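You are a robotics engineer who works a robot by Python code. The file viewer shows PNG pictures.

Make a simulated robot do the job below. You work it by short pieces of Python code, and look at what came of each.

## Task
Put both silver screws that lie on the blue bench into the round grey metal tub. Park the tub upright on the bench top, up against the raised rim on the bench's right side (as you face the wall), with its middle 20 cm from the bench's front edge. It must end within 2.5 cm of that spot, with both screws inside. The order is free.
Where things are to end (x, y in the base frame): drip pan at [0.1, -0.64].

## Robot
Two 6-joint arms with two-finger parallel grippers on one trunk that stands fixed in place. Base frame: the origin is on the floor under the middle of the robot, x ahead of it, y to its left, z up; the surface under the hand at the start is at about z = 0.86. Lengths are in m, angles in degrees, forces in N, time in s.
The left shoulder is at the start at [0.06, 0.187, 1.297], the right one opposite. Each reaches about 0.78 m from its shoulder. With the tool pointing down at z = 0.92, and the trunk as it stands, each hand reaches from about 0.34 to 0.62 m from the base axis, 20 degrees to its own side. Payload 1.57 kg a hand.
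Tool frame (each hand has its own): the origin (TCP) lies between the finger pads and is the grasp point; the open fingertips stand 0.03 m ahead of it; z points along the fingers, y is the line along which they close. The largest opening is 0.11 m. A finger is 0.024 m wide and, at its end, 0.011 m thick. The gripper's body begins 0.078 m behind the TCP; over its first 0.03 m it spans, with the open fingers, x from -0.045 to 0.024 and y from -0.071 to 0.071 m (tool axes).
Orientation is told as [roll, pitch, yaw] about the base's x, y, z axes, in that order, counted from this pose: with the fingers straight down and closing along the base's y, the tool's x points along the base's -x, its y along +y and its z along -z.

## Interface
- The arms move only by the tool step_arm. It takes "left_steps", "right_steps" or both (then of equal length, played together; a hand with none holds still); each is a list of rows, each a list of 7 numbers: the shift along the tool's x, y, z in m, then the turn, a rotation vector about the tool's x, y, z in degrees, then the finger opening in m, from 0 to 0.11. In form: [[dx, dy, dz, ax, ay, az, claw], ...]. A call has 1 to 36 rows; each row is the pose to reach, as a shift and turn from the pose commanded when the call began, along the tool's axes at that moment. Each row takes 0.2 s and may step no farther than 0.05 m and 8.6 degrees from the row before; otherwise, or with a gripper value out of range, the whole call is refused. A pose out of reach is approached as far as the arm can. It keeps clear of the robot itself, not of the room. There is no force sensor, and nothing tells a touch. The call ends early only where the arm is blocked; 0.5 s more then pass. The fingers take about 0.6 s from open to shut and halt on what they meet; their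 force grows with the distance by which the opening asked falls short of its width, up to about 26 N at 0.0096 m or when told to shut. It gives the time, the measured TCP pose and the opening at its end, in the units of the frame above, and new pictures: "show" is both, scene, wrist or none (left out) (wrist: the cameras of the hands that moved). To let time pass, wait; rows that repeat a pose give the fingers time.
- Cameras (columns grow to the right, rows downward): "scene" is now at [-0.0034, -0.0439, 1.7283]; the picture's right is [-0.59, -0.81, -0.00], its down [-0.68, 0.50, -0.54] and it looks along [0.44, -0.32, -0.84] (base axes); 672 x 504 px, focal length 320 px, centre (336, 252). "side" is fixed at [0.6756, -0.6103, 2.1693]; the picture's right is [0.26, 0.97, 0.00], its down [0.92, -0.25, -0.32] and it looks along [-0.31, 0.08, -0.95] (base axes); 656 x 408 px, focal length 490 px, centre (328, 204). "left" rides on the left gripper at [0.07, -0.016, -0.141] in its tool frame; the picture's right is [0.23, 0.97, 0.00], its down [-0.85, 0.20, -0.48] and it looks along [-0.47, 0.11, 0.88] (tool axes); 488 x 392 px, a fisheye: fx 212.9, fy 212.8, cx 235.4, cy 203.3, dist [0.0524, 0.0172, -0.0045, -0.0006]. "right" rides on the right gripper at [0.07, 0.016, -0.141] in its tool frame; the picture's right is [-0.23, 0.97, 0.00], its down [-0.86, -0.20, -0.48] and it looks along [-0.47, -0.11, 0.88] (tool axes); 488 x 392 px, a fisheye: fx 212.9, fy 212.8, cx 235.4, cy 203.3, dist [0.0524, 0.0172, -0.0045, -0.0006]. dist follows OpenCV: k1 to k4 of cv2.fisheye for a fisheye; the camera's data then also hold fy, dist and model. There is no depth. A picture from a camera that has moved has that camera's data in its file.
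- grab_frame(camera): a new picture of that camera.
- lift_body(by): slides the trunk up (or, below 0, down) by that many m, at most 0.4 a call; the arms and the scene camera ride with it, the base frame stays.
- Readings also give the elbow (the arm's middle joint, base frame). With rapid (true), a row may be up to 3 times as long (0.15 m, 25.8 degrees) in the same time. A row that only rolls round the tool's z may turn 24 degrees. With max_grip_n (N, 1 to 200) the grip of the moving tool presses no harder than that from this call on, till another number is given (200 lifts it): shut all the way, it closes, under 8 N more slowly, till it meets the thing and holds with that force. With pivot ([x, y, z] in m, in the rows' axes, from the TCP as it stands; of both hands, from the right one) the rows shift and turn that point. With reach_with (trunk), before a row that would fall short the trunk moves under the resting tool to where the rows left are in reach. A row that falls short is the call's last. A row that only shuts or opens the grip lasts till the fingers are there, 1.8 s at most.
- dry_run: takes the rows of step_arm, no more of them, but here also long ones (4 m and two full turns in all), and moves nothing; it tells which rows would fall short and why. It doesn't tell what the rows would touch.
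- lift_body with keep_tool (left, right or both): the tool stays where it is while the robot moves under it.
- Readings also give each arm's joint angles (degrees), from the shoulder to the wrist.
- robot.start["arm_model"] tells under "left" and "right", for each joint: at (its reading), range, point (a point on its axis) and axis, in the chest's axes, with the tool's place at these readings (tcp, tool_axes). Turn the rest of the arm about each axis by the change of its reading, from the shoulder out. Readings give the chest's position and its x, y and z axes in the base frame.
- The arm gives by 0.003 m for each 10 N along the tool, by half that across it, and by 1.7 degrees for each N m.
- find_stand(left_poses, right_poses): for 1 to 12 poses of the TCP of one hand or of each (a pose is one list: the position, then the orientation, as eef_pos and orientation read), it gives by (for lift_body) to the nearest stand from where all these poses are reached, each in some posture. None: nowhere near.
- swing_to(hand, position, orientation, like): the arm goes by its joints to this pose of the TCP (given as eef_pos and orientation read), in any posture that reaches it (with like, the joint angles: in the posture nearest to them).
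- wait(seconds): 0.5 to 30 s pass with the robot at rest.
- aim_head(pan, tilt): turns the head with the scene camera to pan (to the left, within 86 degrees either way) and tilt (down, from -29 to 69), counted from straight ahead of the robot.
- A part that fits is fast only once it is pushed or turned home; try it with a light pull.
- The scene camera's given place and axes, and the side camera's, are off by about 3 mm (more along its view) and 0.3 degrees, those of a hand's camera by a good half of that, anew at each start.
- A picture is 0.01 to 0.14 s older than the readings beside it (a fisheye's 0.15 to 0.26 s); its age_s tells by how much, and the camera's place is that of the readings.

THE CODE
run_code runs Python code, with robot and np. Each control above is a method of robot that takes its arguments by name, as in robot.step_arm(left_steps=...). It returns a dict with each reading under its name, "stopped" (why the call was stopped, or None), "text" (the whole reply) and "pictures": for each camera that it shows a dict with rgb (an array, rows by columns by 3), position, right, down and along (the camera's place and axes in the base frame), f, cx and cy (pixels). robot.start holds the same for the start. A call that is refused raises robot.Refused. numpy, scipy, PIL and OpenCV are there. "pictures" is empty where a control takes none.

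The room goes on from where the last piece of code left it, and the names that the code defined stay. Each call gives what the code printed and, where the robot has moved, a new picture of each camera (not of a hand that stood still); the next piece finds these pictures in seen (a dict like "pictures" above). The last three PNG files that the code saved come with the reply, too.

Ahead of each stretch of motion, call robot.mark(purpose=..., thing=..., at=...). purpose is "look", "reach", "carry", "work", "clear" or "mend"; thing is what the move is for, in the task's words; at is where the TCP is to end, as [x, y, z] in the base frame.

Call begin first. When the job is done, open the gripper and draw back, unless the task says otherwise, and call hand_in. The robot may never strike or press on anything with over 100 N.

Request:
begin()

```text
The code runs in /workdir/runs/start0.
time_s: 0.0
left_eef_pos: [0.4052, -0.0369, 1.2367]
left_orientation: [0.2, -0.1, 0.0]
left_grip_width: 0.1101
left_joint angles: [-32.8, 27.7, 0.0, 82.3, 0.0, 69.9, 32.8]
left_elbow: [0.198, 0.0975, 1.5336]
right_eef_pos: [0.0678, -0.5406, 1.1714]
right_orientation: [0.1, 0.0, 0.0]
right_grip_width: 0.11
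right_joint angles: [88.8, 21.6, 0.0, 108.2, 0.0, 50.1, -88.8]
right_elbow: [0.063, -0.3249, 1.5516]
trunk travel left (down, up): [-0.825, 0.165]
chest position: [0.0005, -0.0029, 1.2974]
chest axes: [[1.0, 0.0002, -0.0002], [-0.0002, 1.0, 0.0016], [0.0002, -0.0016, 1.0]]
head pan, tilt: [-36.2, 57.3]
at 0 s; pictures: scene, right, left, side
```

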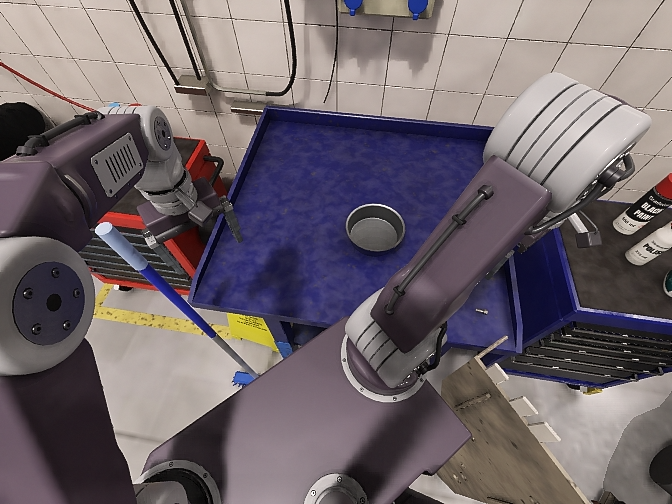

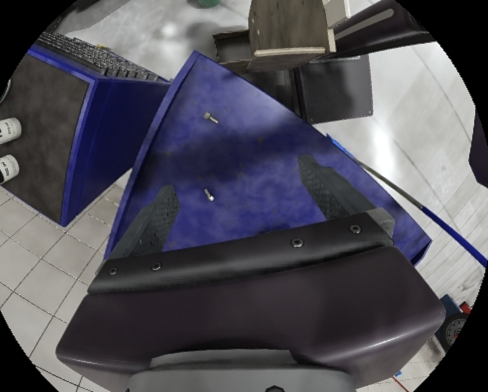

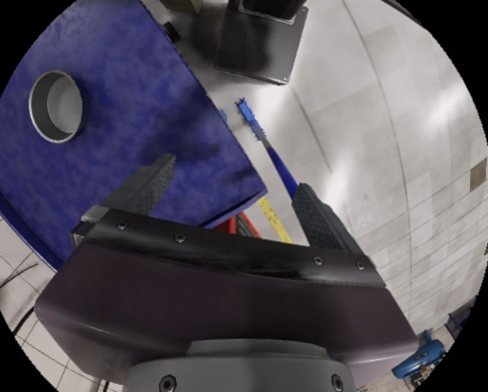

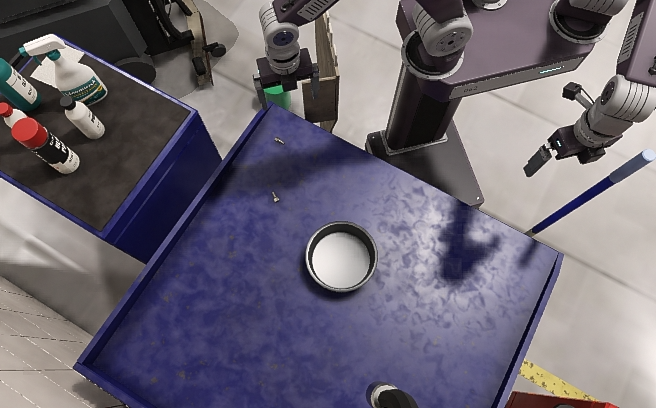

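```python
import cv2, json
from PIL import Image
st=robot.start
print(st.keys())
for k,v in st.items():
    if k not in('pictures','text'): print(k,v)
for k,p in st['pictures'].items():
    print(k,{a:(b if a!='rgb' else b.shape) for a,b in p.items()})
def up(p,name,box=None,s=2):
    im=p['rgb'] if isinstance(p,dict) else p
    if box is not None:
        x0,y0,x1,y1=box; im=im[y0:y1,x0:x1]
    im=cv2.resize(im,None,fx=s,fy=s,interpolation=cv2.INTER_CUBIC)
    Image.fromarray(im).save(name)
P0=st['pictures']
up(P0['scene'],'a.png',s=2);up(P0['side'],'b.png',s=2);up(P0['right'],'c.png',s=3)
```

```text
dict_keys(['stopped', 'text', 'time_s', 'left_eef_pos', 'left_orientation', 'left_grip_width', 'left_joint angles', 'left_elbow', 'right_eef_pos', 'right_orientation', 'right_grip_width', 'right_joint angles', 'right_elbow', 'trunk travel left (down, up)', 'chest position', 'chest axes', 'head pan, tilt', 'pictures', 'arm_model'])
stopped None
time_s 0.0
left_eef_pos [0.4052, -0.0369, 1.2367]
left_orientation [0.2, -0.1, 0.0]
left_grip_width 0.1101
left_joint angles [-32.8, 27.7, 0.0, 82.3, 0.0, 69.9, 32.8]
left_elbow [0.198, 0.0975, 1.5336]
right_eef_pos [0.0678, -0.5406, 1.1714]
right_orientation [0.1, 0.0, 0.0]
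right_grip_width 0.11
right_joint angles [88.8, 21.6, 0.0, 108.2, 0.0, 50.1, -88.8]
right_elbow [0.063, -0.3249, 1.5516]
trunk travel left (down, up) [-0.825, 0.165]
chest position [0.0005, -0.0029, 1.2974]
chest axes [[1.0, 0.0002, -0.0002], [-0.0002, 1.0, 0.0016], [0.0002, -0.0016, 1.0]]
head pan, tilt [-36.2, 57.3]
arm_model {'left': {'at': [-32.82, 27.67, 0.0, 82.32, 0.0, 69.95, 32.85], 'range': [[-129.0, 129.0], [-18.0, 155.0], [0.0, 0.0], [2.0, 147.0], [-164.0, 164.0], [-55.0, 115.0], [-172.0, 172.0]], 'point': [[0.0598, 0.1893, -0.1], [0.0598, 0.1895, 0.0], [0.0932, 0.168, 0.076], [0.196, 0.1019, 0.2377], [0.2691, 0.0548, 0.2417], [0.4041, -0.0324, 0.1835], [0.4042, -0.0326, 0.1135]], 'axis': [[-0.0002, 0.0016, 1.0], [0.5421, 0.8403, -0.0012], [0.0, 0.0, 0.0], [0.5421, 0.8403, -0.0012], [-0.7898, 0.51, 0.3408], [0.5421, 0.8403, -0.0012], [-0.0012, 0.0022, 1.0]], 'slides': [False, False, False, False, False, False, False], 'tcp': [0.4044, -0.0329, -0.0595], 'tool_axes': [[-1.0, -0.0004, -0.0012], [-0.0004, 1.0, -0.0022], [0.0012, -0.0022, -1.0]]}, 'right': {'at': [88.8, 21.65, 0.0, 108.24, -0.01, 50.07, -88.81], 'range': [[-129.0, 129.0], [-18.0, 155.0], [0.0, 0.0], [2.0, 147.0], [-164.0, 164.0], [-55.0, 115.0], [-172.0, 172.0]], 'point': [[0.0598, -0.1854, -0.0994], [0.0598, -0.1853, 0.0006], [0.0604, -0.2168, 0.0804], [0.0626, -0.3213, 0.2541], [0.0643, -0.4044, 0.2283], [0.0671, -0.5357, 0.1189], [0.0671, -0.5359, 0.0489]], 'axis': [[0.0002, -0.0016, -1.0], [0.9998, 0.0209, 0.0001], [0.0, 0.0, 0.0], [0.9998, 0.0209, 0.0001], [0.0161, -0.7681, -0.6401], [0.9998, 0.021, 0.0001], [0.0001, -0.0023, -1.0]], 'slides': [False, False, False, False, False, False, False], 'tcp': [0.0671, -0.5363, -0.1241], 'tool_axes': [[-1.0, -0.0001, -0.0001], [-0.0001, 1.0, -0.0023], [0.0001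, -0.0023, -1.0]]}}
scene {'position': array([-0.0034, -0.0439,  1.7283]), 'right': array([-0.5903, -0.8072, -0.0012]), 'down': array([-0.6792,  0.4975, -0.5396]), 'along': array([ 0.4361, -0.3177, -0.8419]), 'f': 319.9, 'cx': 336.0, 'cy': 252.0, 'age_s': 0.029, 'rgb': (504, 672, 3)}
right {'position': array([-0.0019, -0.5238,  1.3124]), 'right': array([ 2.278e-01,  9.737e-01, -2.000e-04]), 'down': array([ 0.8549, -0.1999,  0.4787]), 'along': array([ 0.4661, -0.1092, -0.878 ]), 'f': 212.9, 'cx': 235.4, 'cy': 203.3, 'fy': 212.8, 'dist': array([ 0.0524,  0.0172, -0.0045, -0.0006]), 'model': 'fisheye', 'age_s': 0.217, 'rgb': (392, 488, 3)}
left {'position': array([ 0.3339, -0.0538,  1.3774]), 'right': array([-0.2295,  0.9733,  0.001 ]), 'down': array([0.8544, 0.2009, 0.4792]), 'along': array([ 0.4663,  0.1108, -0.8777]), 'f': 212.9, 'cx': 235.4, 'cy': 203.3, 'fy': 212.8, 'dist': array([ 0.0524,  0.0172, -0.0045, -0.0006]), 'model': 'fisheye', 'age_s': 0.192, 'rgb': (392, 488, 3)}
side {'position': array([ 0.6756, -0.6103,  2.1693]), 'right': array([0.2599, 0.9656, 0.    ]), 'down': array([ 0.9154, -0.2464, -0.3183]), 'along': array([-0.3073,  0.0827, -0.948 ]), 'f': 490.3, 'cx': 328.0, 'cy': 204.0, 'age_s': 0.087, 'rgb': (408, 656, 3)}
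at 0 s; pictures: a.png, b.png, c.png
```

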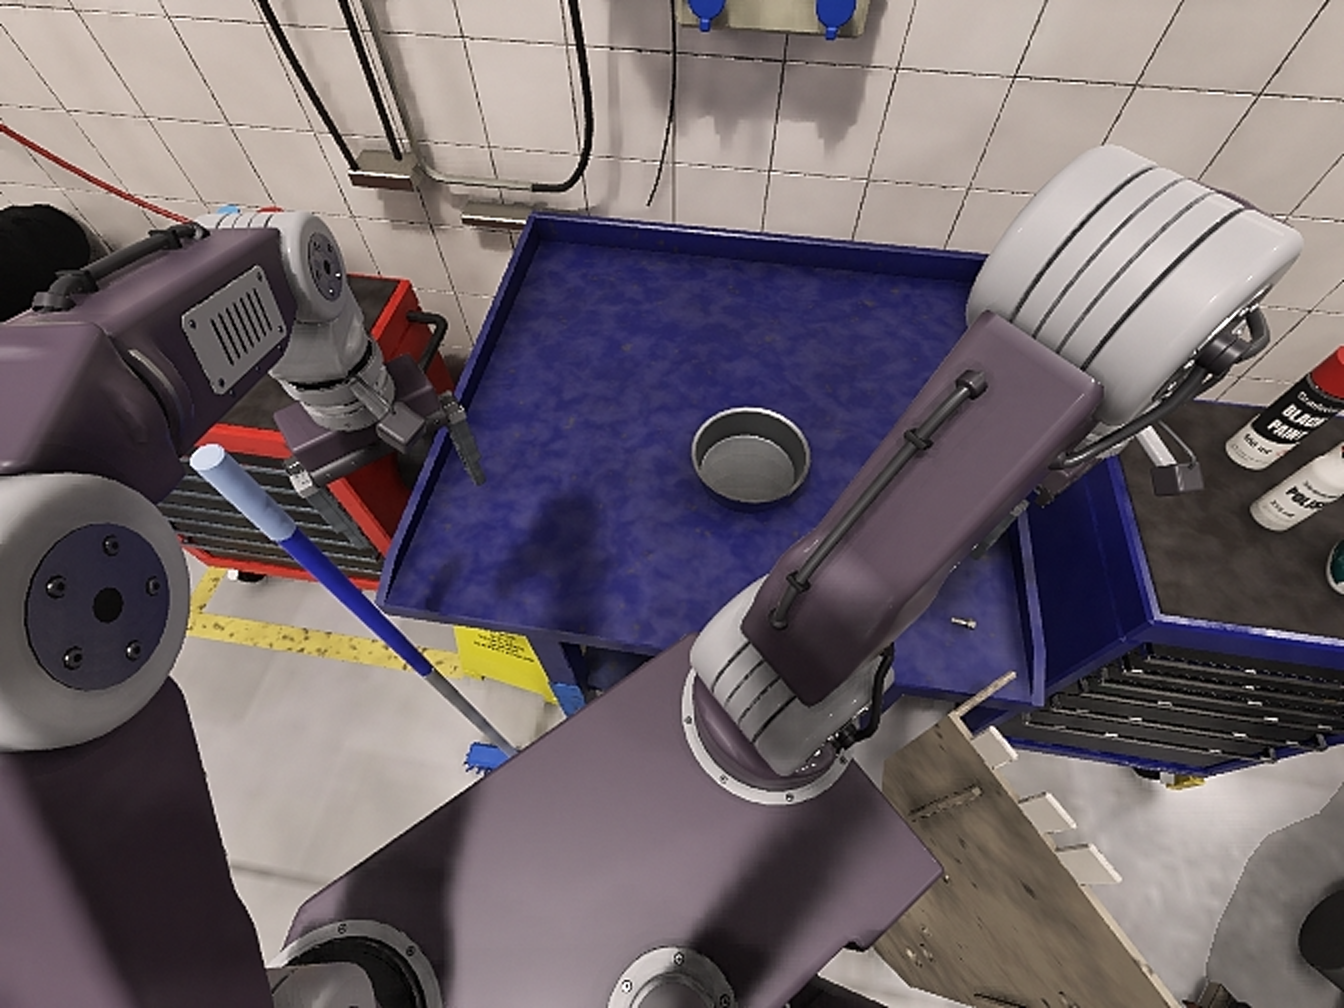

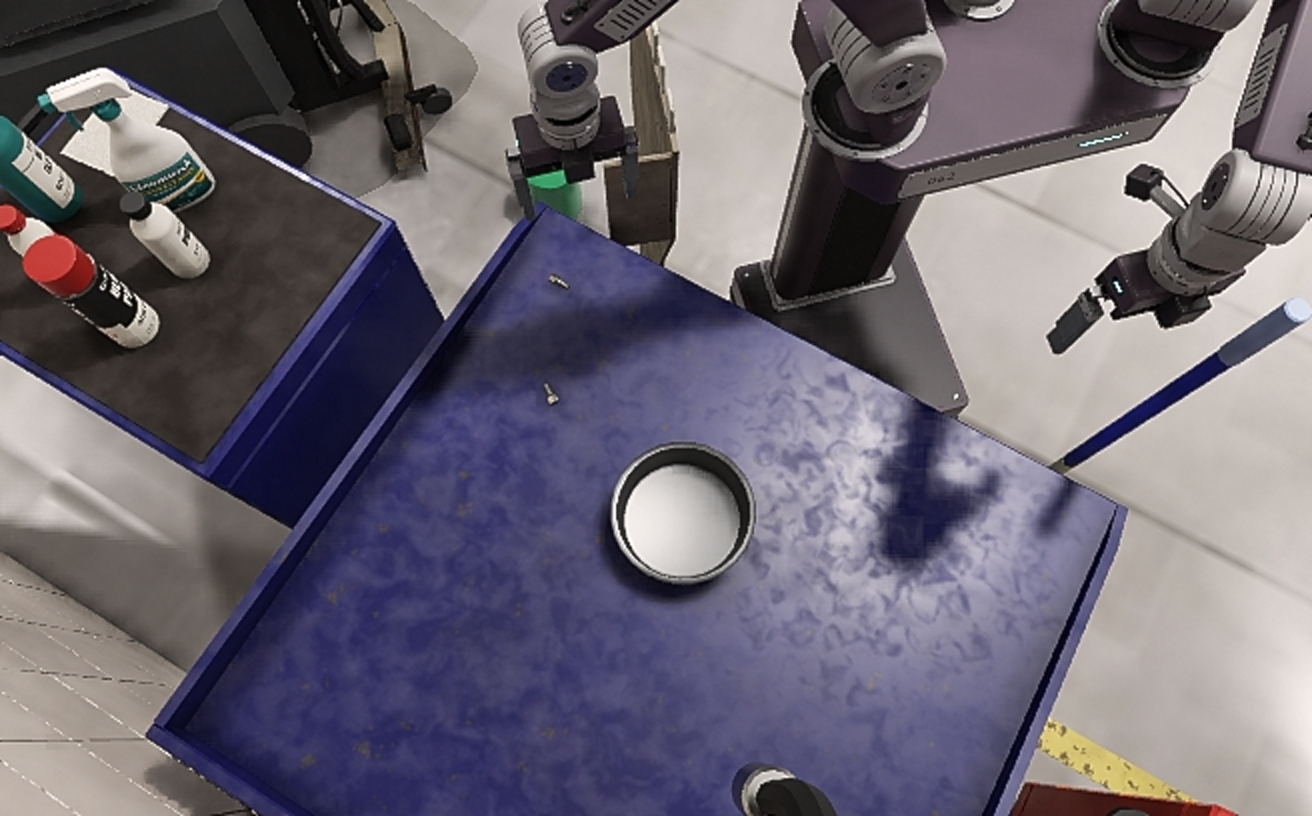

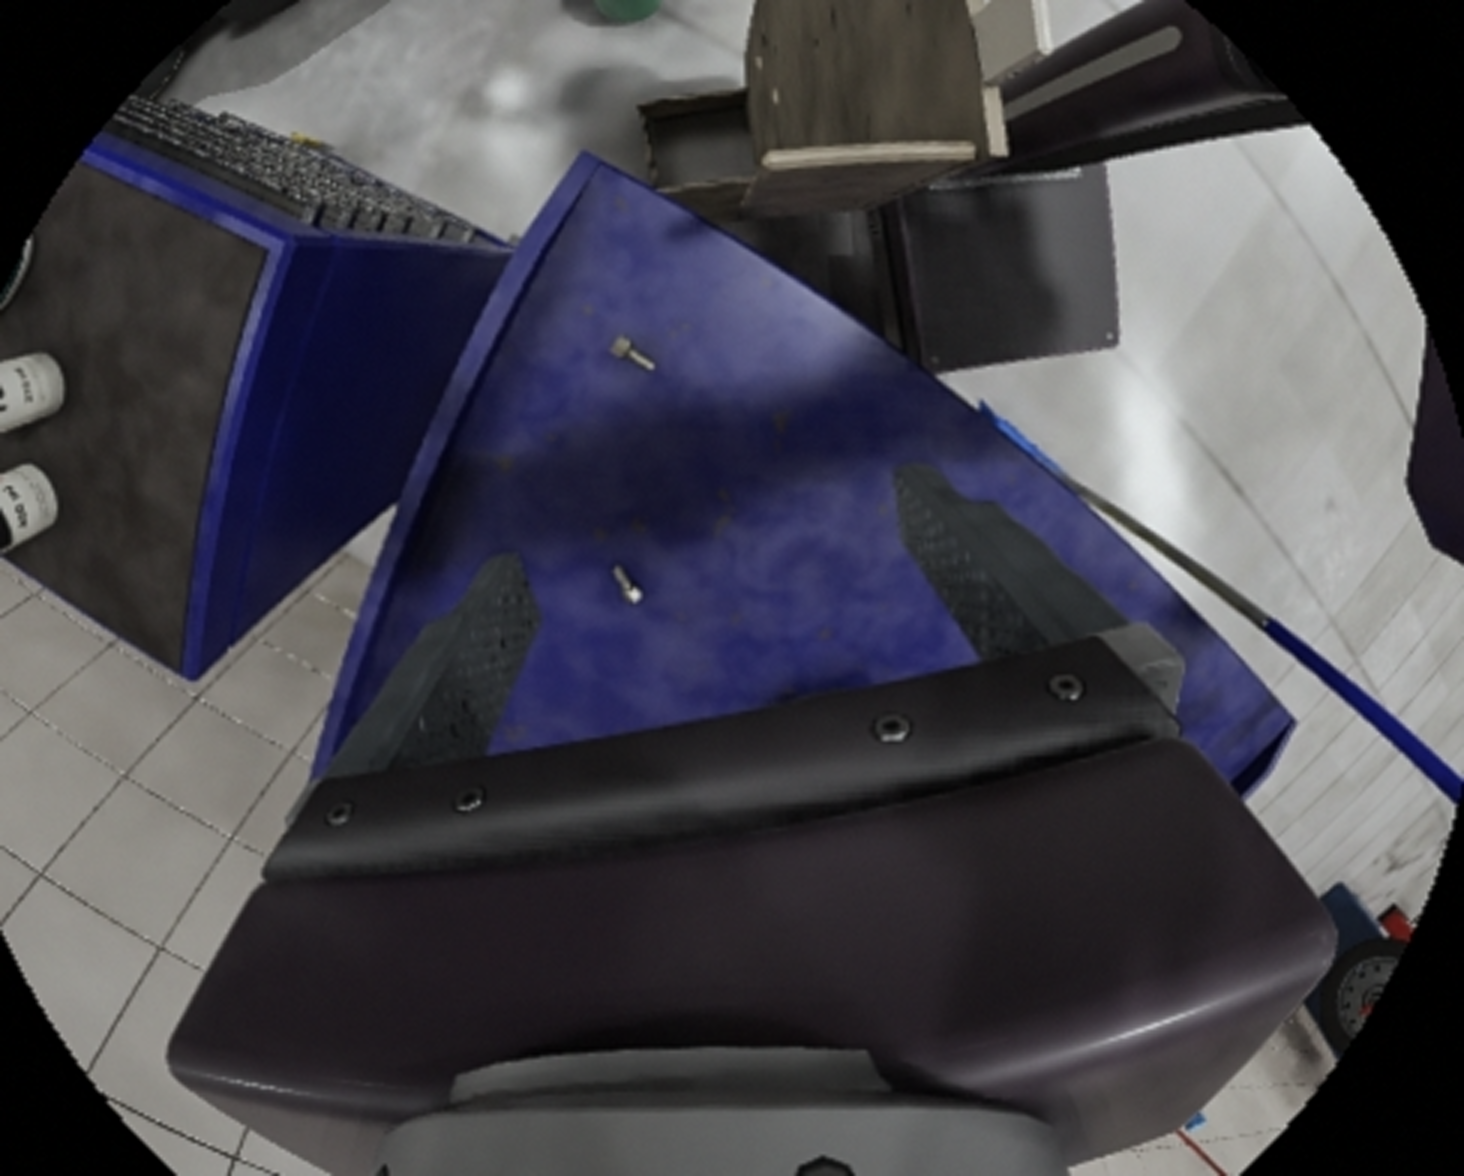

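```python
from scipy.spatial.transform import Rotation as Rot
def ray(p,u,v):
    if p.get('model')=='fisheye':
        K=np.array([[p['f'],0,p['cx']],[0,p['fy'],p['cy']],[0,0,1.]])
        x,y=cv2.fisheye.undistortPoints(np.array([[[u,v]]],float),K,np.array(p['dist'],float))[0,0]
    else:
        x=(u-p['cx'])/p['f'];y=(v-p['cy'])/p['f']
    d=p['right']*x+p['down']*y+p['along']
    return np.array(p['position'],float),d/np.linalg.norm(d)
def proj(p,X):
    X=np.atleast_2d(np.array(X,float))-p['position']
    c=np.stack([X@p['right'],X@p['down'],X@p['along']],1)
    if p.get('model')=='fisheye':
        r=np.hypot(c[:,0],c[:,1]);th=np.arctan2(r,c[:,2]);k=p['dist']
        td=th*(1+k[0]*th**2+k[1]*th**4+k[2]*th**6+k[3]*th**8)
        return np.stack([p['cx']+p['f']*td*c[:,0]/r,p['cy']+p['fy']*td*c[:,1]/r],1)
    return np.stack([p['cx']+p['f']*c[:,0]/c[:,2],p['cy']+p['f']*c[:,1]/c[:,2]],1)
def onz(p,u,v,z):
    o,d=ray(p,u,v);return o+d*(z-o[2])/d[2]
def tri(obs):
    A=np.zeros((3,3));b=np.zeros(3)
    for p,u,v in obs:
        o,d=ray(p,u,v);M=np.eye(3)-np.outer(d,d);A+=M;b+=M@o
    X=np.linalg.solve(A,b)
    return X,[np.round(proj(p,X)[0]-[u,v],1) for p,u,v in obs]
np.set_printoptions(precision=4,suppress=True)
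def crop(p,box,s):
    x0,y0,x1,y1=box
    im=cv2.resize(p['rgb'][y0:y1,x0:x1],None,fx=s,fy=s,interpolation=cv2.INTER_CUBIC).copy()
    step=10 if (x1-x0)<160 else 20
    for x in range((x0//step+1)*step,x1,step):
        X=int((x-x0+.5)*s);cv2.line(im,(X,0),(X,8),(255,255,0),1);cv2.putText(im,str(x),(X-14,20),0,.4,(255,255,0),1)
    for y in range((y0//step+1)*step,y1,step):
        Y=int((y-y0+.5)*s);cv2.line(im,(0,Y),(8,Y),(255,255,0),1);cv2.putText(im,str(y),(10,Y+4),0,.4,(255,255,0),1)
    return im
def sv(name,*ims):
    h=max(i.shape[0] for i in ims)
    Image.fromarray(np.hstack([np.pad(i,((0,h-i.shape[0]),(0,4),(0,0))) for i in ims])).save(name)
sv('a.png',crop(P0['side'],(230,90,390,300),5),crop(P0['scene'],(330,190,420,270),7))
sv('b.png',crop(P0['right'],(170,40,250,220),6),crop(P0['scene'],(450,280,540,370),8))
sv('c.png',crop(P0['left'],(10,50,110,160),7),crop(P0['side'],(340,340,440,408),7))
```

```text
at 0 s; pictures: a.png, b.png, c.png
```

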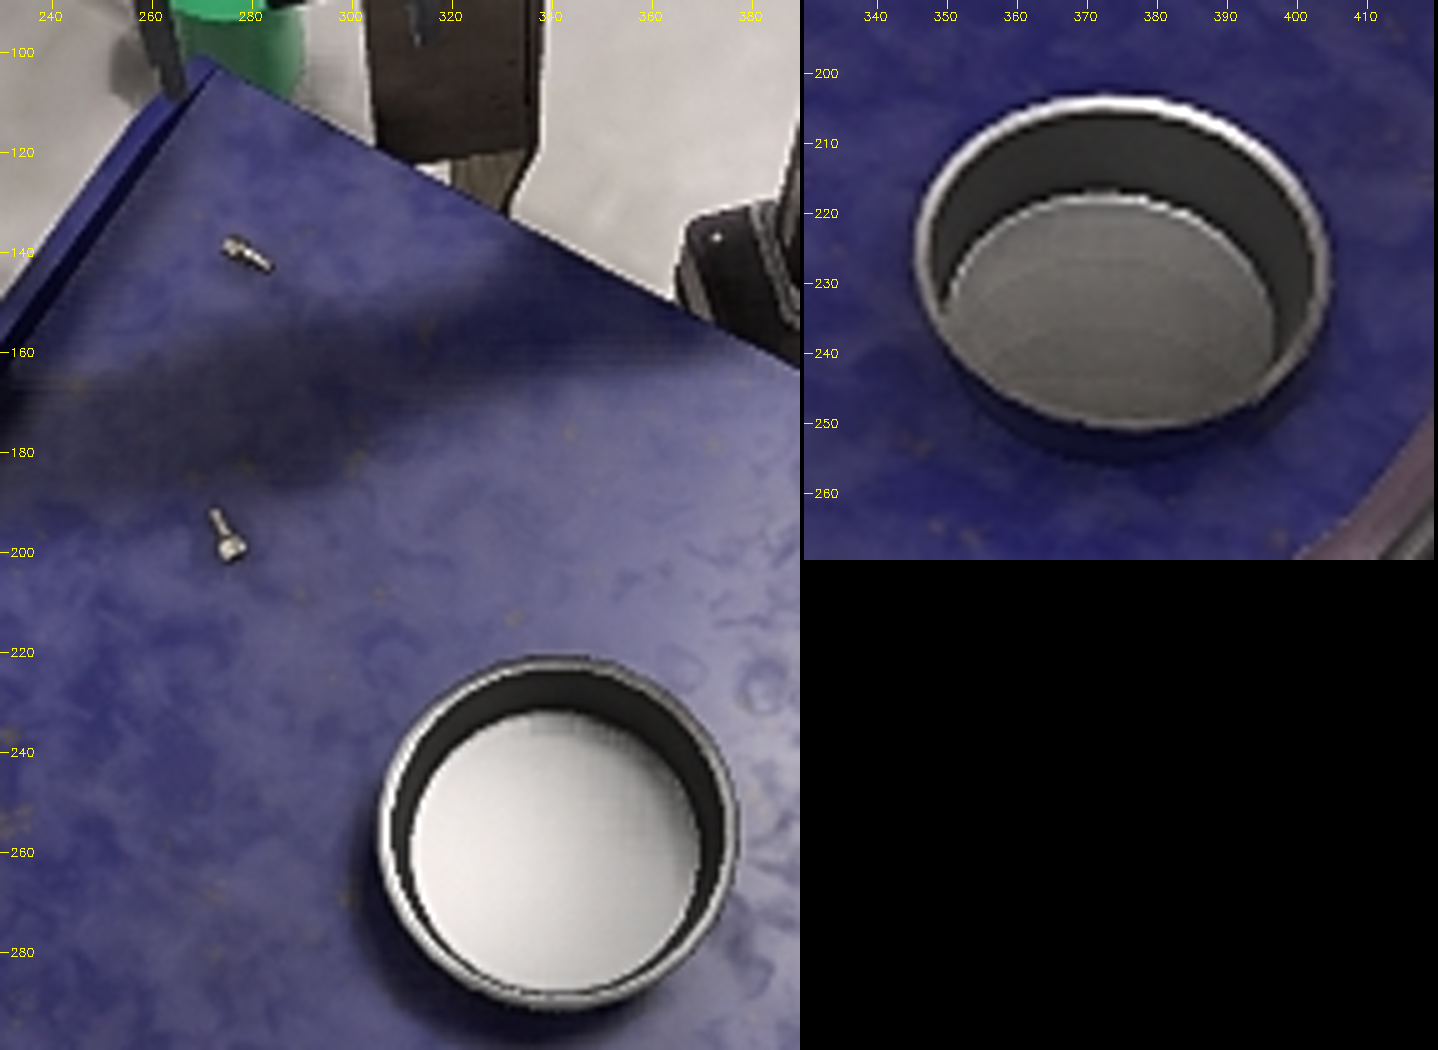

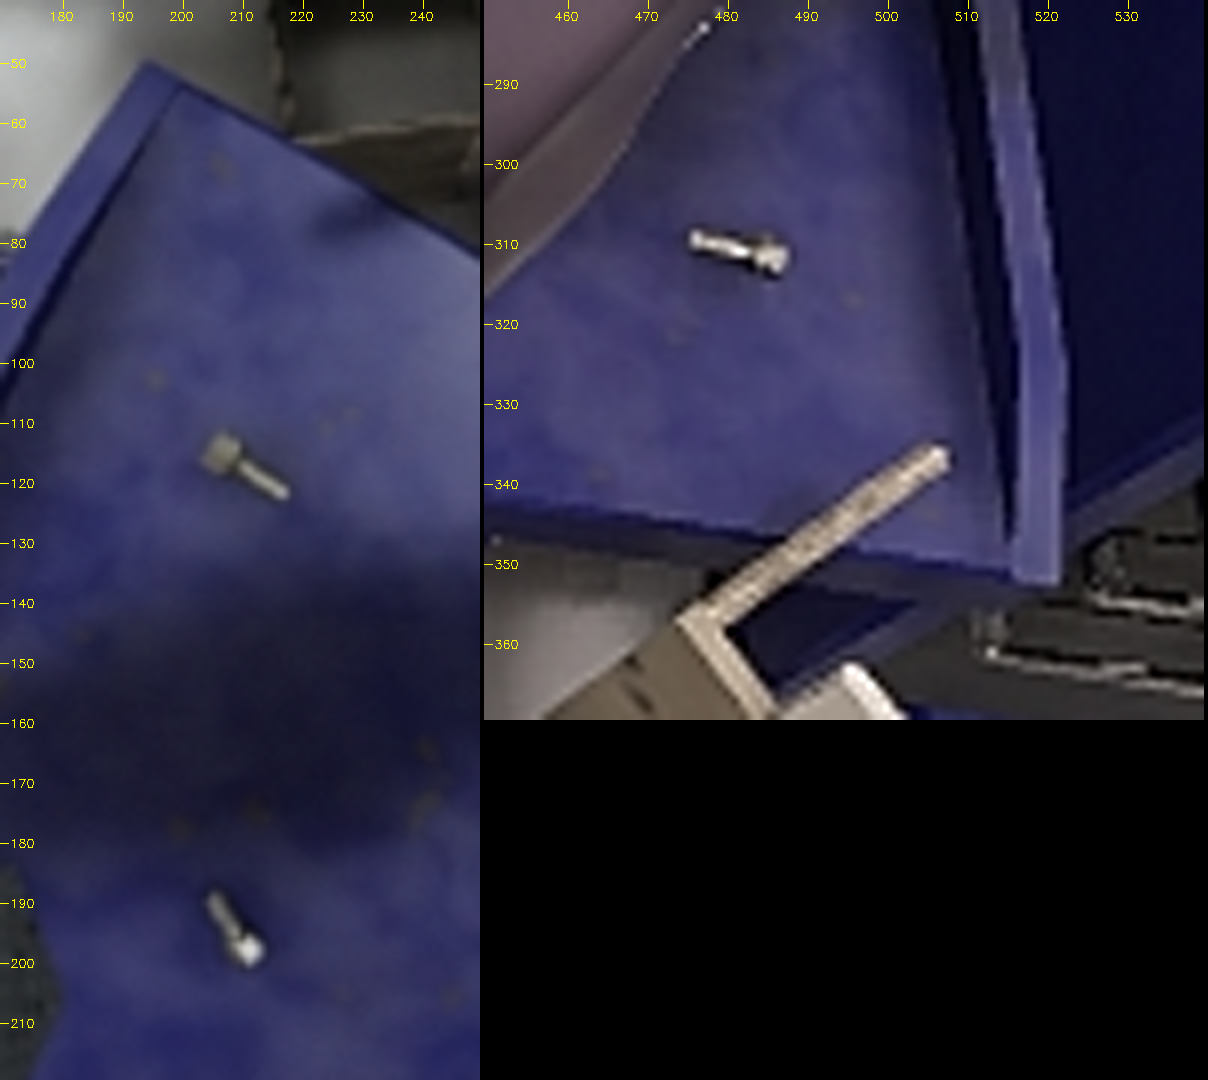

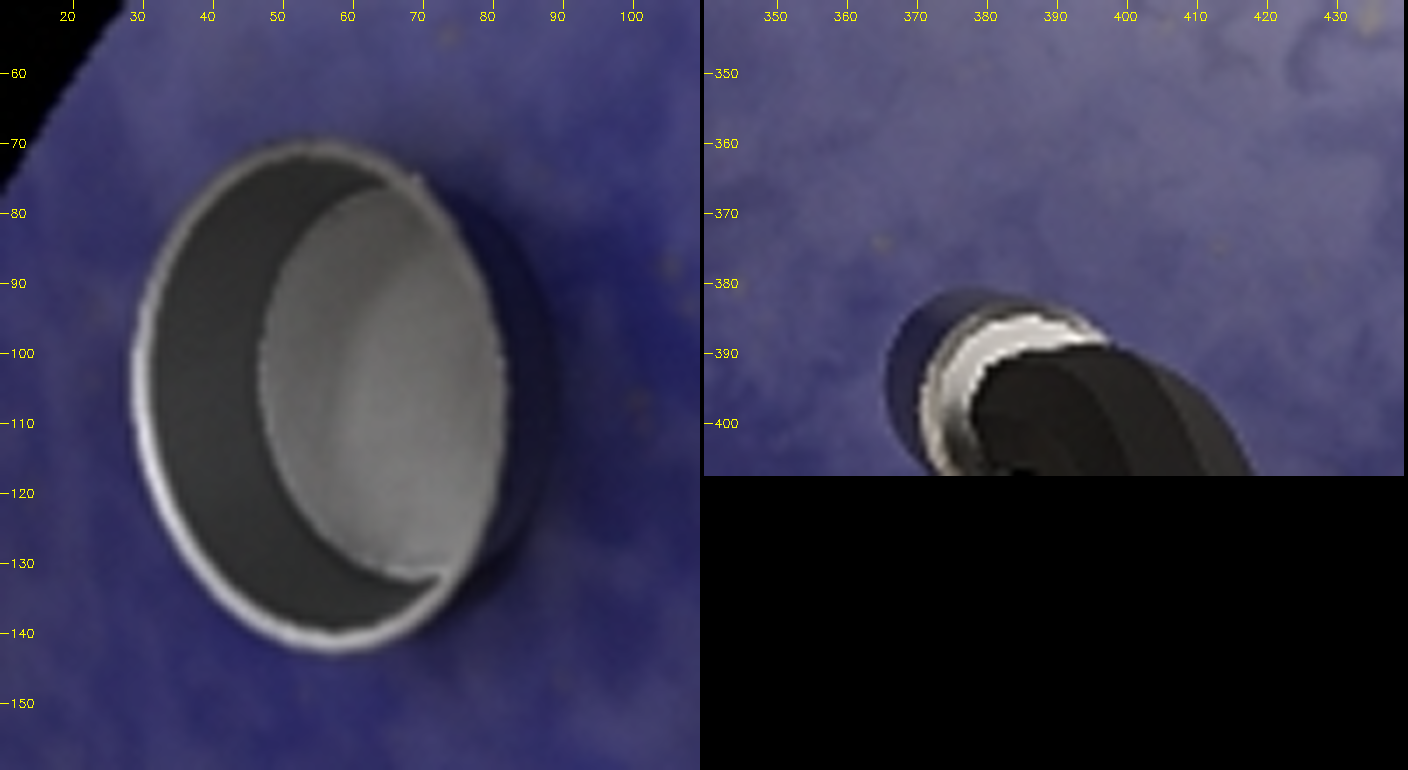

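```python
from scipy.optimize import least_squares
sd,sc,rc,lc=P0['side'],P0['scene'],P0['right'],P0['left']
def C(px,py,x0,y0,s,off=0): return (x0+(px-off)/s-.5,y0+py/s-.5)
print('A head',tri([(sd,*C(234,247,230,90,5)),(rc,*C(220,455,170,40,6)),(sc,*C(771,257,450,280,8,484))]))
print('A tip',tri([(sd,*C(270,268,230,90,5)),(rc,*C(287,494,170,40,6)),(sc,*C(692,238,450,280,8,484))]))
print('B head',tri([(sd,*C(232,548,230,90,5)),(rc,*C(247,950,170,40,6))]))
print('B tip',tri([(sd,*C(214,511,230,90,5)),(rc,*C(212,895,170,40,6))]))
print('corner in',tri([(sd,*C(220,68,230,90,5)),(rc,*C(183,85,170,40,6)),(sc,*C(1012,572,450,280,8,484))]))
def fitc(obs,x0):
    def res(x):
        r=[]
        for p,pts in obs:
            for u,v in pts:
                X=onz(p,u,v,x[2]);r.append(np.hypot(*(X[:2]-x[:2]))-x[3])
        return r
    s=least_squares(res,x0);return s.x,np.abs(s.fun).max()
rim=[(sd,[C(a,b,230,90,5) for a,b in[(378,830),(560,655),(741,830),(560,1011),(431,703),(688,707),(688,958),(431,958)]]),
(sc,[C(a,b,330,190,7,804) for a,b in[(914,255),(1115,94),(1331,270),(1135,432),(975,145),(1270,150)]]),
(lc,[C(a,b,10,50,7) for a,b in[(131,385),(310,140),(509,400),(335,653),(185,215),(190,572)]])]
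print('rim',fitc(rim,[.3,-.4,.9,.09]))
bot=[(sd,[C(a,b,230,90,5) for a,b in[(411,850),(555,710),(700,850),(555,990)]]),
(sc,[C(a,b,330,190,7,804) for a,b in[(1105,192),(1277,320),(965,265),(1220,228)]]),
(lc,[C(a,b,10,50,7) for a,b in[(259,370),(385,187),(420,581),(300,510)]])]
print('bot',fitc(bot,[.3,-.4,.86,.08]))
sv('a.png',crop(sd,(60,90,290,390),4));sv('b.png',crop(sd,(460,200,600,408),5),crop(sc,(175,90,300,330),4))
```

```text
A head (array([ 0.0243, -0.5899,  0.8741]), [array([0.4, 0.3]), array([0.1, 1. ]), array([1. , 0.7])])
A tip (array([ 0.0439, -0.5721,  0.8754]), [array([0.7, 0.4]), array([-0.1,  1.7]), array([1.5, 1.1])])
B head (array([ 0.2039, -0.6328,  0.8728]), [array([0.5, 0.1]), array([-0.7,  0. ])])
B tip (array([ 0.179 , -0.6386,  0.8714]), [array([0.2, 0. ]), array([-0.2,  0. ])])
corner in (array([-0.0969, -0.5707,  0.8684]), [array([0.4, 0.2]), array([0.4, 1.6]), array([1.6, 0.8])])
rim (array([ 0.4173, -0.5036,  0.9199,  0.0944]), np.float64(0.006677071250157249))
bot (array([ 0.4163, -0.504 ,  0.868 ,  0.0777]), np.float64(0.0063762604196639094))
at 0 s; pictures: a.png, b.png
```

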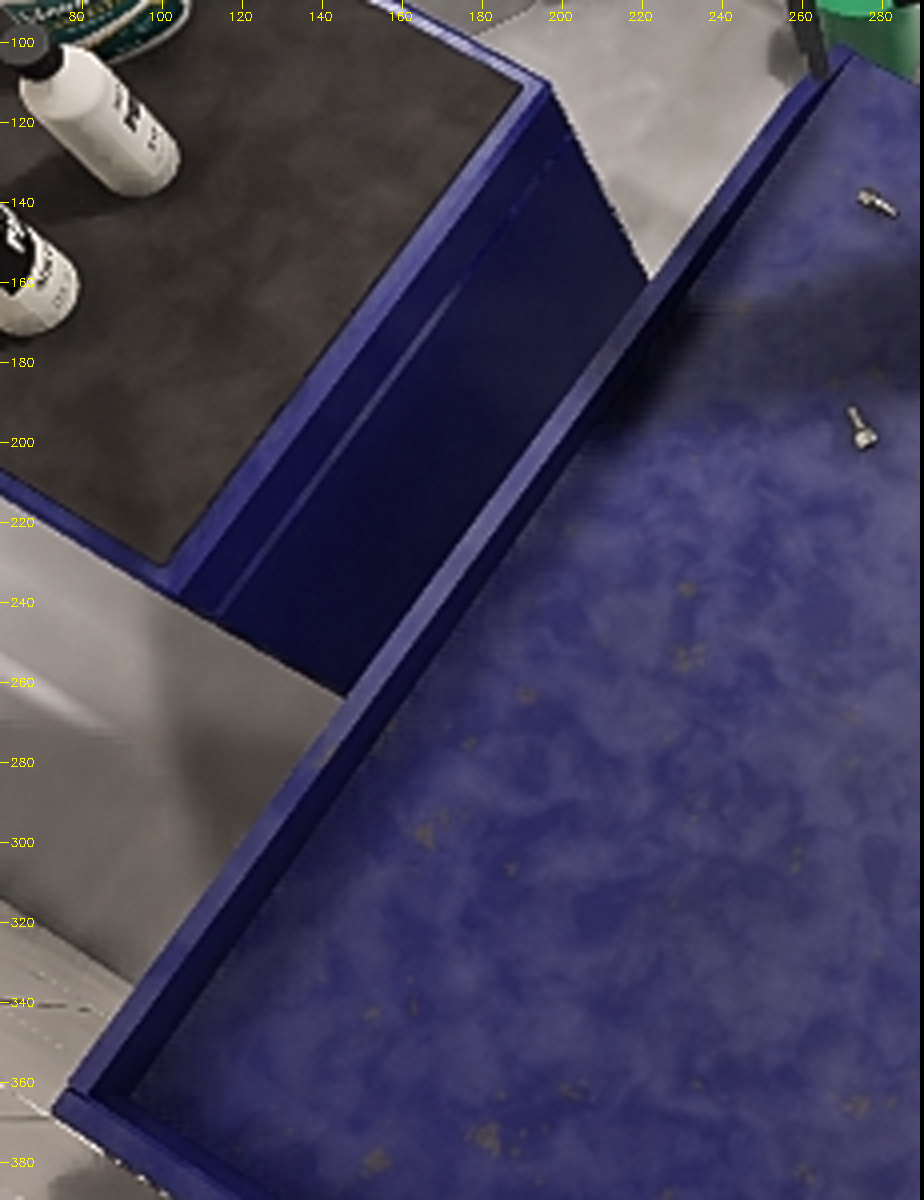

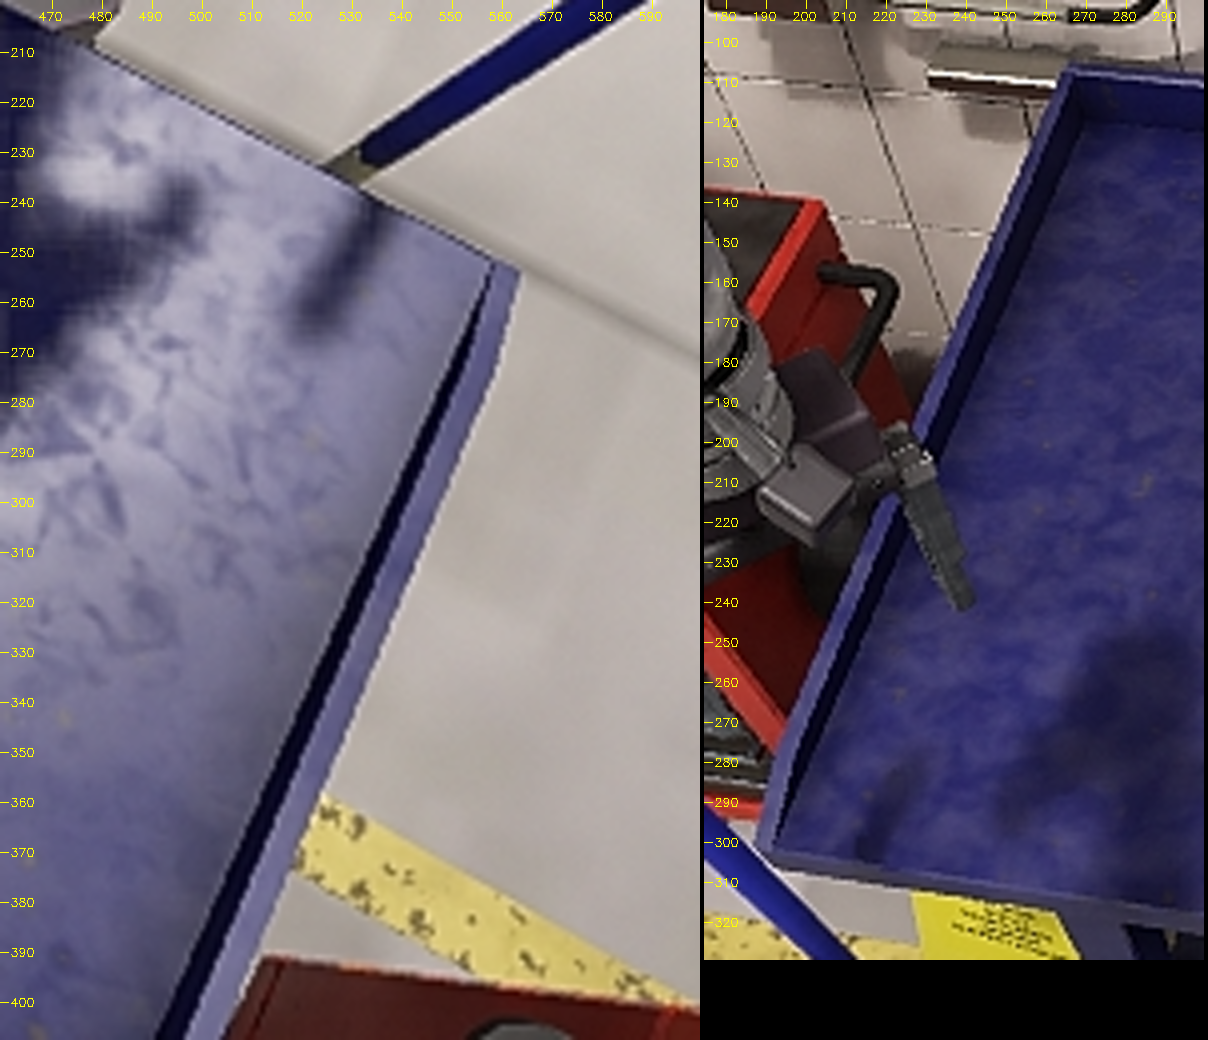

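```python
print('left corner',tri([(sd,*C(496,262,460,200,5)),(sc,*C(775,849,175,90,4,704))]))
zb=0.865
cR=onz(sd,*C(220,68,230,90,5),zb);cL=onz(sd,*C(496,262,460,200,5),zb);cB=onz(sd,*C(130,1098,60,90,4),zb)
print(cR,cL,cB)
ef=(cL-cR)/np.linalg.norm(cL-cR);er=(cB-cR)/np.linalg.norm(cB-cR)
print(ef,er,ef@er,np.degrees(np.arctan2(er[1],er[0])),np.degrees(np.arctan2(ef[1],ef[0])))
g=np.array([.1,-.64,zb])-cR;print('goal along front',g@ef,'depth',g@er)
for n,X in dict(A=[.034,-.581,zb],B=[.191,-.636,zb],T=[.417,-.504,zb]).items():
    g=np.array(X)-cR;print(n,g@ef,g@er)
# rim top inner
for z in (.89,.9,.91,.92,.93):
    g=onz(sd,*C(95,1095,60,90,4),z)-cR;g2=onz(sd,*C(505,502,60,90,4),z)-cR;print(z,g@ef,g2@ef)
# wood
print('wood',tri([(sc,*C(937,457,450,280,8,484)),(rc,767/3-.5,158/3-.5),(sd,610/2-.5,163/2-.5)]))
print('wood2',tri([(sc,*C(690,617,450,280,8,484)),(rc,972/3-.5,152/3-.5),(sd,670/2-.5,155/2-.5)]))
print('cab corner',tri([(sd,*C(550,85,60,90,4)),(rc,290/3,236/3),(sc,1157/2,620/2)]))
sv('a.png',crop(sd,(280,0,380,150),6),crop(rc,(200,0,360,90),5))
```

```text
left corner (array([0.5488, 0.0697, 0.8709]), [array([-0.1,  0. ]), array([-0.1,  0. ])])
[-0.0997 -0.5718  0.865 ] [0.5483 0.0731 0.865 ] [ 0.5098 -1.1838  0.865 ]
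[0.7088 0.7054 0.    ] [ 0.7057 -0.7085  0.    ] 0.0004223402236520276 -45.11585316439563 44.859948522551115
goal along front 0.09342074925374137 depth 0.1892717795413567
A 0.08825496389892497 0.10089362106101032
B 0.16074606544524905 0.25065411440734897
T 0.4140520084661397 0.31661015382790275
0.89 -0.00954164023237204 -0.013232014195863732
0.9 -0.005383769594421564 -0.009045296735717582
0.91 -0.0012258989564709318 -0.0048585792755712195
0.92 0.002931971681479544 -0.0006718618154251527
0.93 0.007089842319430232 0.003514855644721187
wood (array([-0.0478, -0.4838,  1.0254]), [array([1.5, 1. ]), array([3.3, 1.9]), array([-1. ,  0.4])])
wood2 (array([-0.0385, -0.3975,  1.0224]), [array([2.8, 1.2]), array([0.5, 2.3]), array([0.9, 0.7])])
cab corner (array([-0.1255, -0.7959,  0.8811]), [array([ 0.2, -0.5]), array([-1.2,  1.6]), array([-0.5,  1.1])])
at 0 s; pictures: a.png
```

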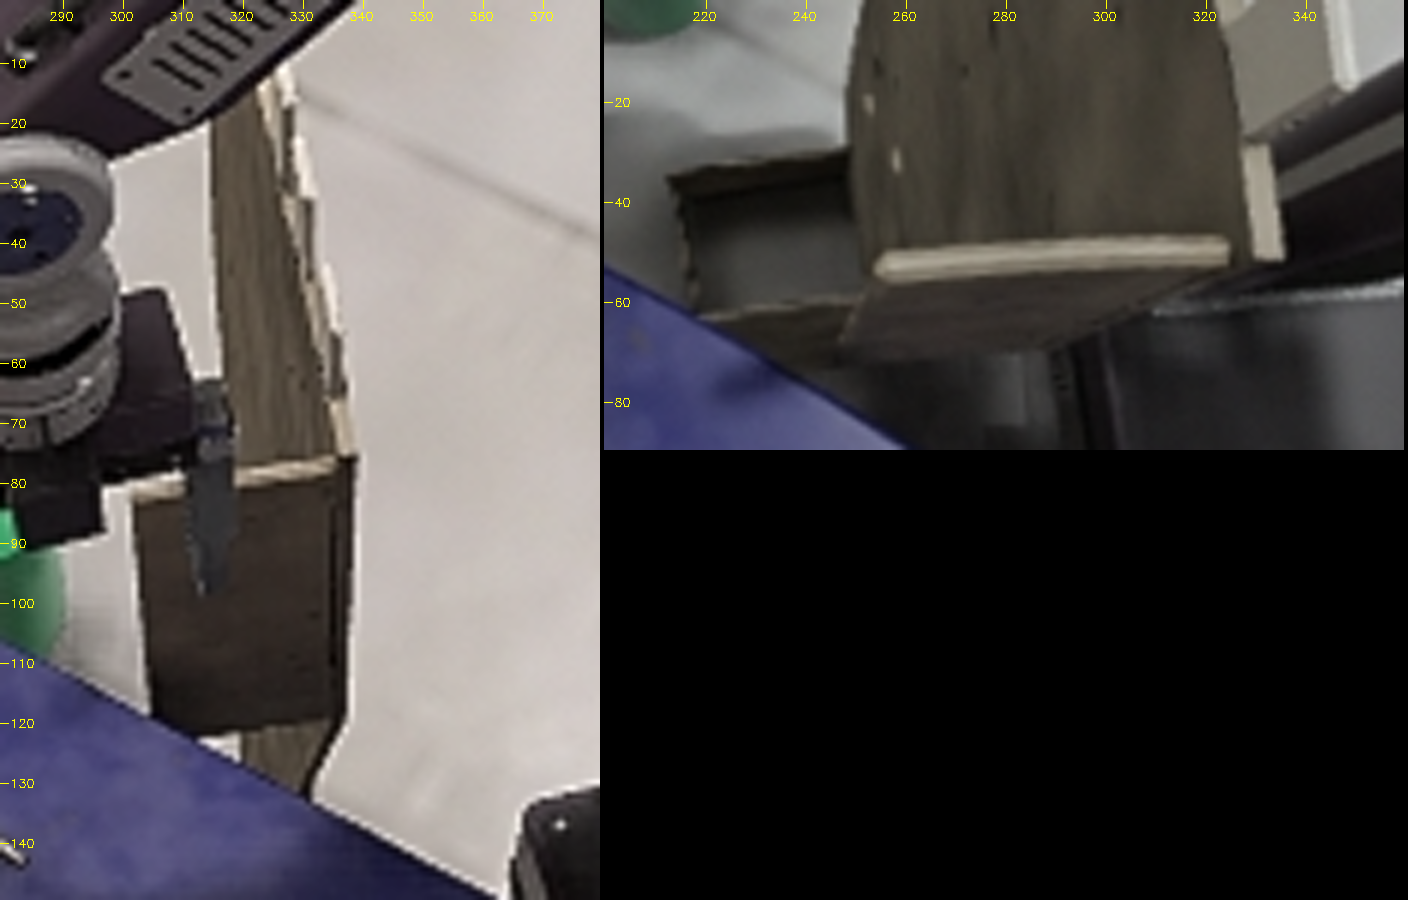

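```python
from scipy.interpolate import PchipInterpolator, CubicSpline
R0=np.diag([-1.,1,-1])
def RM(rpy): return Rot.from_euler('xyz',rpy,degrees=True).as_matrix()@R0
cmd=dict(p=np.array(st['right_eef_pos']),R=RM(st['right_orientation']),g=0.11)
def mkrows(wps,v=0.036,w=6.5,nmin=3,ease=True):
    # wps: list of (pos,rpy,grip); smooth path from the commanded pose
    Ps=[cmd['p']]+[np.array(a[0],float) for a in wps]
    Rs=[cmd['R']]+[RM(a[1]) for a in wps]
    Gs=[cmd['g']]+[a[2] for a in wps]
    rv=[Rot.from_matrix(cmd['R'].T@R).as_rotvec(degrees=True) for R in Rs]
    s=[0]
    for i in range(1,len(Ps)):
        s.append(s[-1]+max(np.linalg.norm(Ps[i]-Ps[i-1])/v,np.linalg.norm(rv[i]-rv[i-1])/w,1e-3))
    Y=np.c_[np.array(Ps),np.array(rv),Gs]
    f=PchipInterpolator(s,Y)
    n=max(nmin,int(np.ceil(s[-1]+(1.5 if ease else 0))))
    while True:
        vel=np.ones(n)
        if ease and n>=3:
            vel[0]=.5;vel[-1]=.35
            if n>=5: vel[1]=.9;vel[-2]=.75
        t=np.cumsum(vel)/vel.sum()*s[-1]
        Z=f(t)
        rows=[list((z[:3]-cmd['p'])@cmd['R'])+list(z[3:6])+[float(np.clip(z[6],0,.11))] for z in Z]
        A=np.vstack([np.zeros(7),rows]);D=np.diff(A,axis=0)
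        if np.linalg.norm(D[:,:3],axis=1).max()<.049 and np.linalg.norm(D[:,3:6],axis=1).max()<8.4: break
        n+=1
    return [[float(x) for x in r] for r in rows],(Ps[-1],Rs[-1],Gs[-1])
def rep(r):
    print('t',r['time_s'],'stopped',r['stopped'],'pos',r['right_eef_pos'],'ori',r['right_orientation'],'grip',r['right_grip_width'],'J',r['right_joint angles'],'chest',r.get('chest position'))
def go(wps,show=None,extra=0,grip_n=None,**k):
    rows,end=mkrows(wps,**k)
    rows+= [rows[-1]]*extra
    kw={}
    if show: kw['show']=show
    if grip_n: kw['max_grip_n']=grip_n
    r=robot.step_arm(right_steps=rows,**kw)
    cmd['p'],cmd['R'],cmd['g']=end
    print(len(rows),'rows');rep(r)
    if r['stopped']: print(r['text'])
    return r
def grip(g,grip_n=None,show=None):
    kw={}
    if show: kw['show']=show
    if grip_n: kw['max_grip_n']=grip_n
    r=robot.step_arm(right_steps=[[0,0,0,0,0,0,g]],**kw);cmd['g']=g;rep(r);return r
poses=[[.028,-.587,.895,0,0,42],[.028,-.587,.98,0,0,42],[.417,-.504,.98,0,0,42],[.417,-.504,.91,0,0,13],[.2,-.633,.895,0,0,13],
[.48,-.44,.91,0,0,-45],[.167,-.58,.91,0,0,-45],[.354,-.441,.91,0,0,45],[.04,-.58,.91,0,0,45]]
print(robot.find_stand(right_poses=poses)['text'])
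rows,_=mkrows([([.028,-.587,.955],[0,0,42],.045)])
print(np.array(rows));print(robot.dry_run(right_steps=rows)['text'])
```

```text
by: -0.1
[[  0.0031  -0.0036   0.0166   0.0073   0.0028  -3.2308   0.105 ]
 [  0.0086  -0.0101   0.0466   0.0206   0.0079  -9.0462   0.096 ]
 [  0.0147  -0.0173   0.0799   0.0353   0.0135 -15.5077   0.086 ]
 [  0.0208  -0.0245   0.1132   0.0499   0.0192 -21.9692   0.076 ]
 [  0.0269  -0.0317   0.1464   0.0646   0.0248 -28.4308   0.066 ]
 [  0.0331  -0.0389   0.1797   0.0793   0.0304 -34.8923   0.056 ]
 [  0.0377  -0.0443   0.2047   0.0903   0.0347 -39.7385   0.0485]
 [  0.0398  -0.0468   0.2163   0.0955   0.0367 -42.       0.045 ]]
every row is in reach
at 0 s; pictures: scene, side
```

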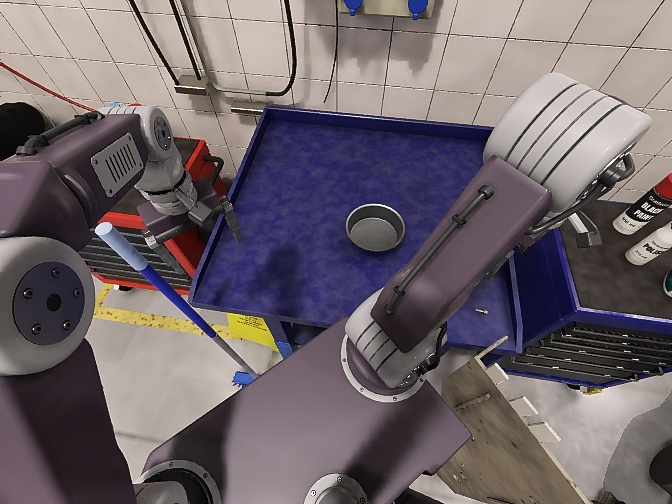

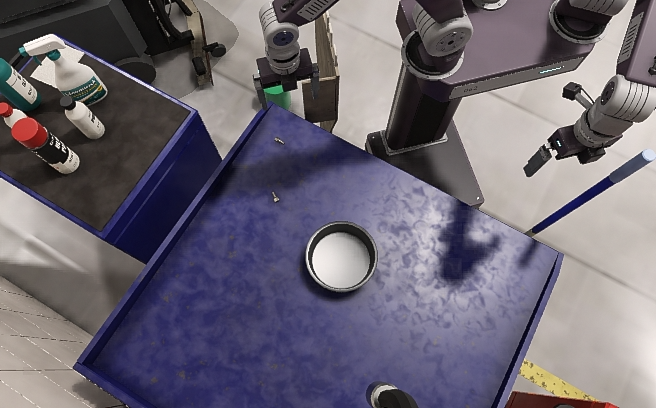

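```python
for p in poses:
    R=RM(p[3:]);row=list((np.array(p[:3])-cmd['p'])@cmd['R'])+list(Rot.from_matrix(cmd['R'].T@R).as_rotvec(degrees=True))+[.04]
    print(p,robot.find_stand(right_poses=[p])['text'],'|',robot.dry_run(right_steps=[[float(x) for x in row]])['text'])
print('broom top',tri([(sd,1299/2-.5,310/2-.5),(sc,207/2-.5,459/2-.5)]))
```

```text
[0.028, -0.587, 0.895, 0, 0, 42] by: 0.0 | every row is in reach
[0.028, -0.587, 0.98, 0, 0, 42] by: 0.0 | every row is in reach
[0.417, -0.504, 0.98, 0, 0, 42] by: -0.1 | every row is in reach
[0.417, -0.504, 0.91, 0, 0, 13] by: -0.1 | every row is in reach
[0.2, -0.633, 0.895, 0, 0, 13] by: -0.1 | every row is in reach
[0.48, -0.44, 0.91, 0, 0, -45] by: -0.1 | every row is in reach
[0.167, -0.58, 0.91, 0, 0, -45] by: 0.0 | every row is in reach
[0.354, -0.441, 0.91, 0, 0, 45] by: 0.0 | every row is in reach
[0.04, -0.58, 0.91, 0, 0, 45] by: 0.0 | every row is in reach
broom top (array([0.4626, 0.0757, 1.3198]), [array([-0.1,  0. ]), array([-0.2, -0. ])])
at 0 s; pictures: scene, side
```

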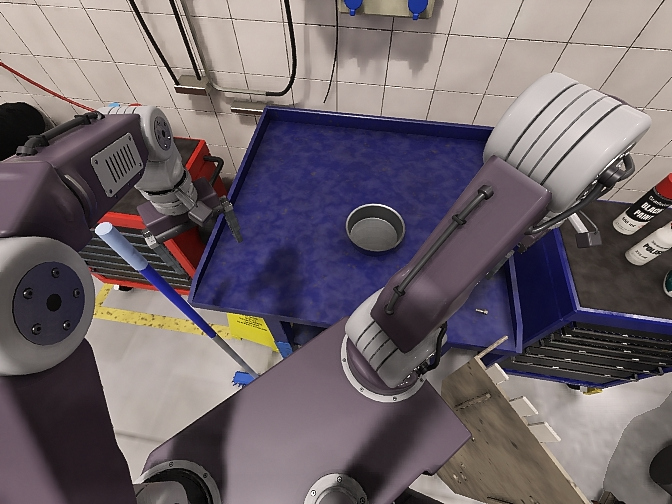

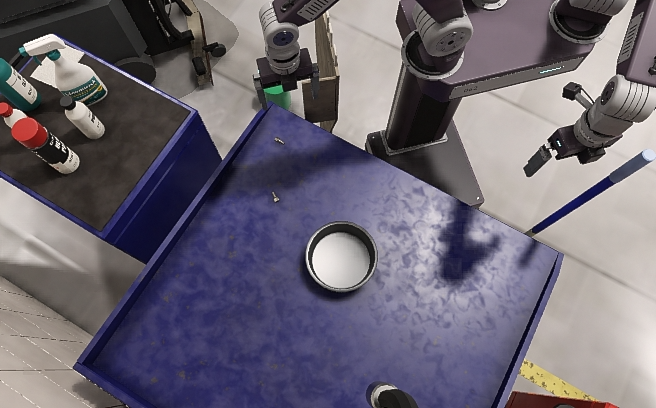

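```python
robot.mark(purpose="reach",thing="silver screw near the front edge",at=[.028,-.587,.897])
r=go([([.028,-.587,.945],[0,0,42],.045)])
w1=robot.grab_frame(camera='right')['pictures']['right']
print({k:v for k,v in w1.items() if k!='rgb'})
sv('a.png',crop(w1,(0,0,488,392),3));sv('b.png',crop(w1,(160,90,320,230),8))
```

```text
9 rows
t 2.5 stopped None pos [0.0291, -0.5874, 0.9449] ori [-0.2, 0.1, 42.0] grip 0.0449 J [94.5, 61.2, 0.0, 95.0, 0.2, 23.5, -136.7] chest [0.0004, -0.0032, 1.2974]
{'position': array([-0.0333, -0.6223,  1.0863]), 'right': array([-0.4841,  0.875 , -0.002 ]), 'down': array([0.7677, 0.4257, 0.4787]), 'along': array([ 0.4198,  0.2303, -0.878 ]), 'f': 212.9, 'cx': 235.4, 'cy': 203.3, 'fy': 212.8, 'dist': array([ 0.0524,  0.0172, -0.0045, -0.0006]), 'model': 'fisheye', 'age_s': 0.208}
at 3 s; pictures: scene, right, side, a.png, b.png
```

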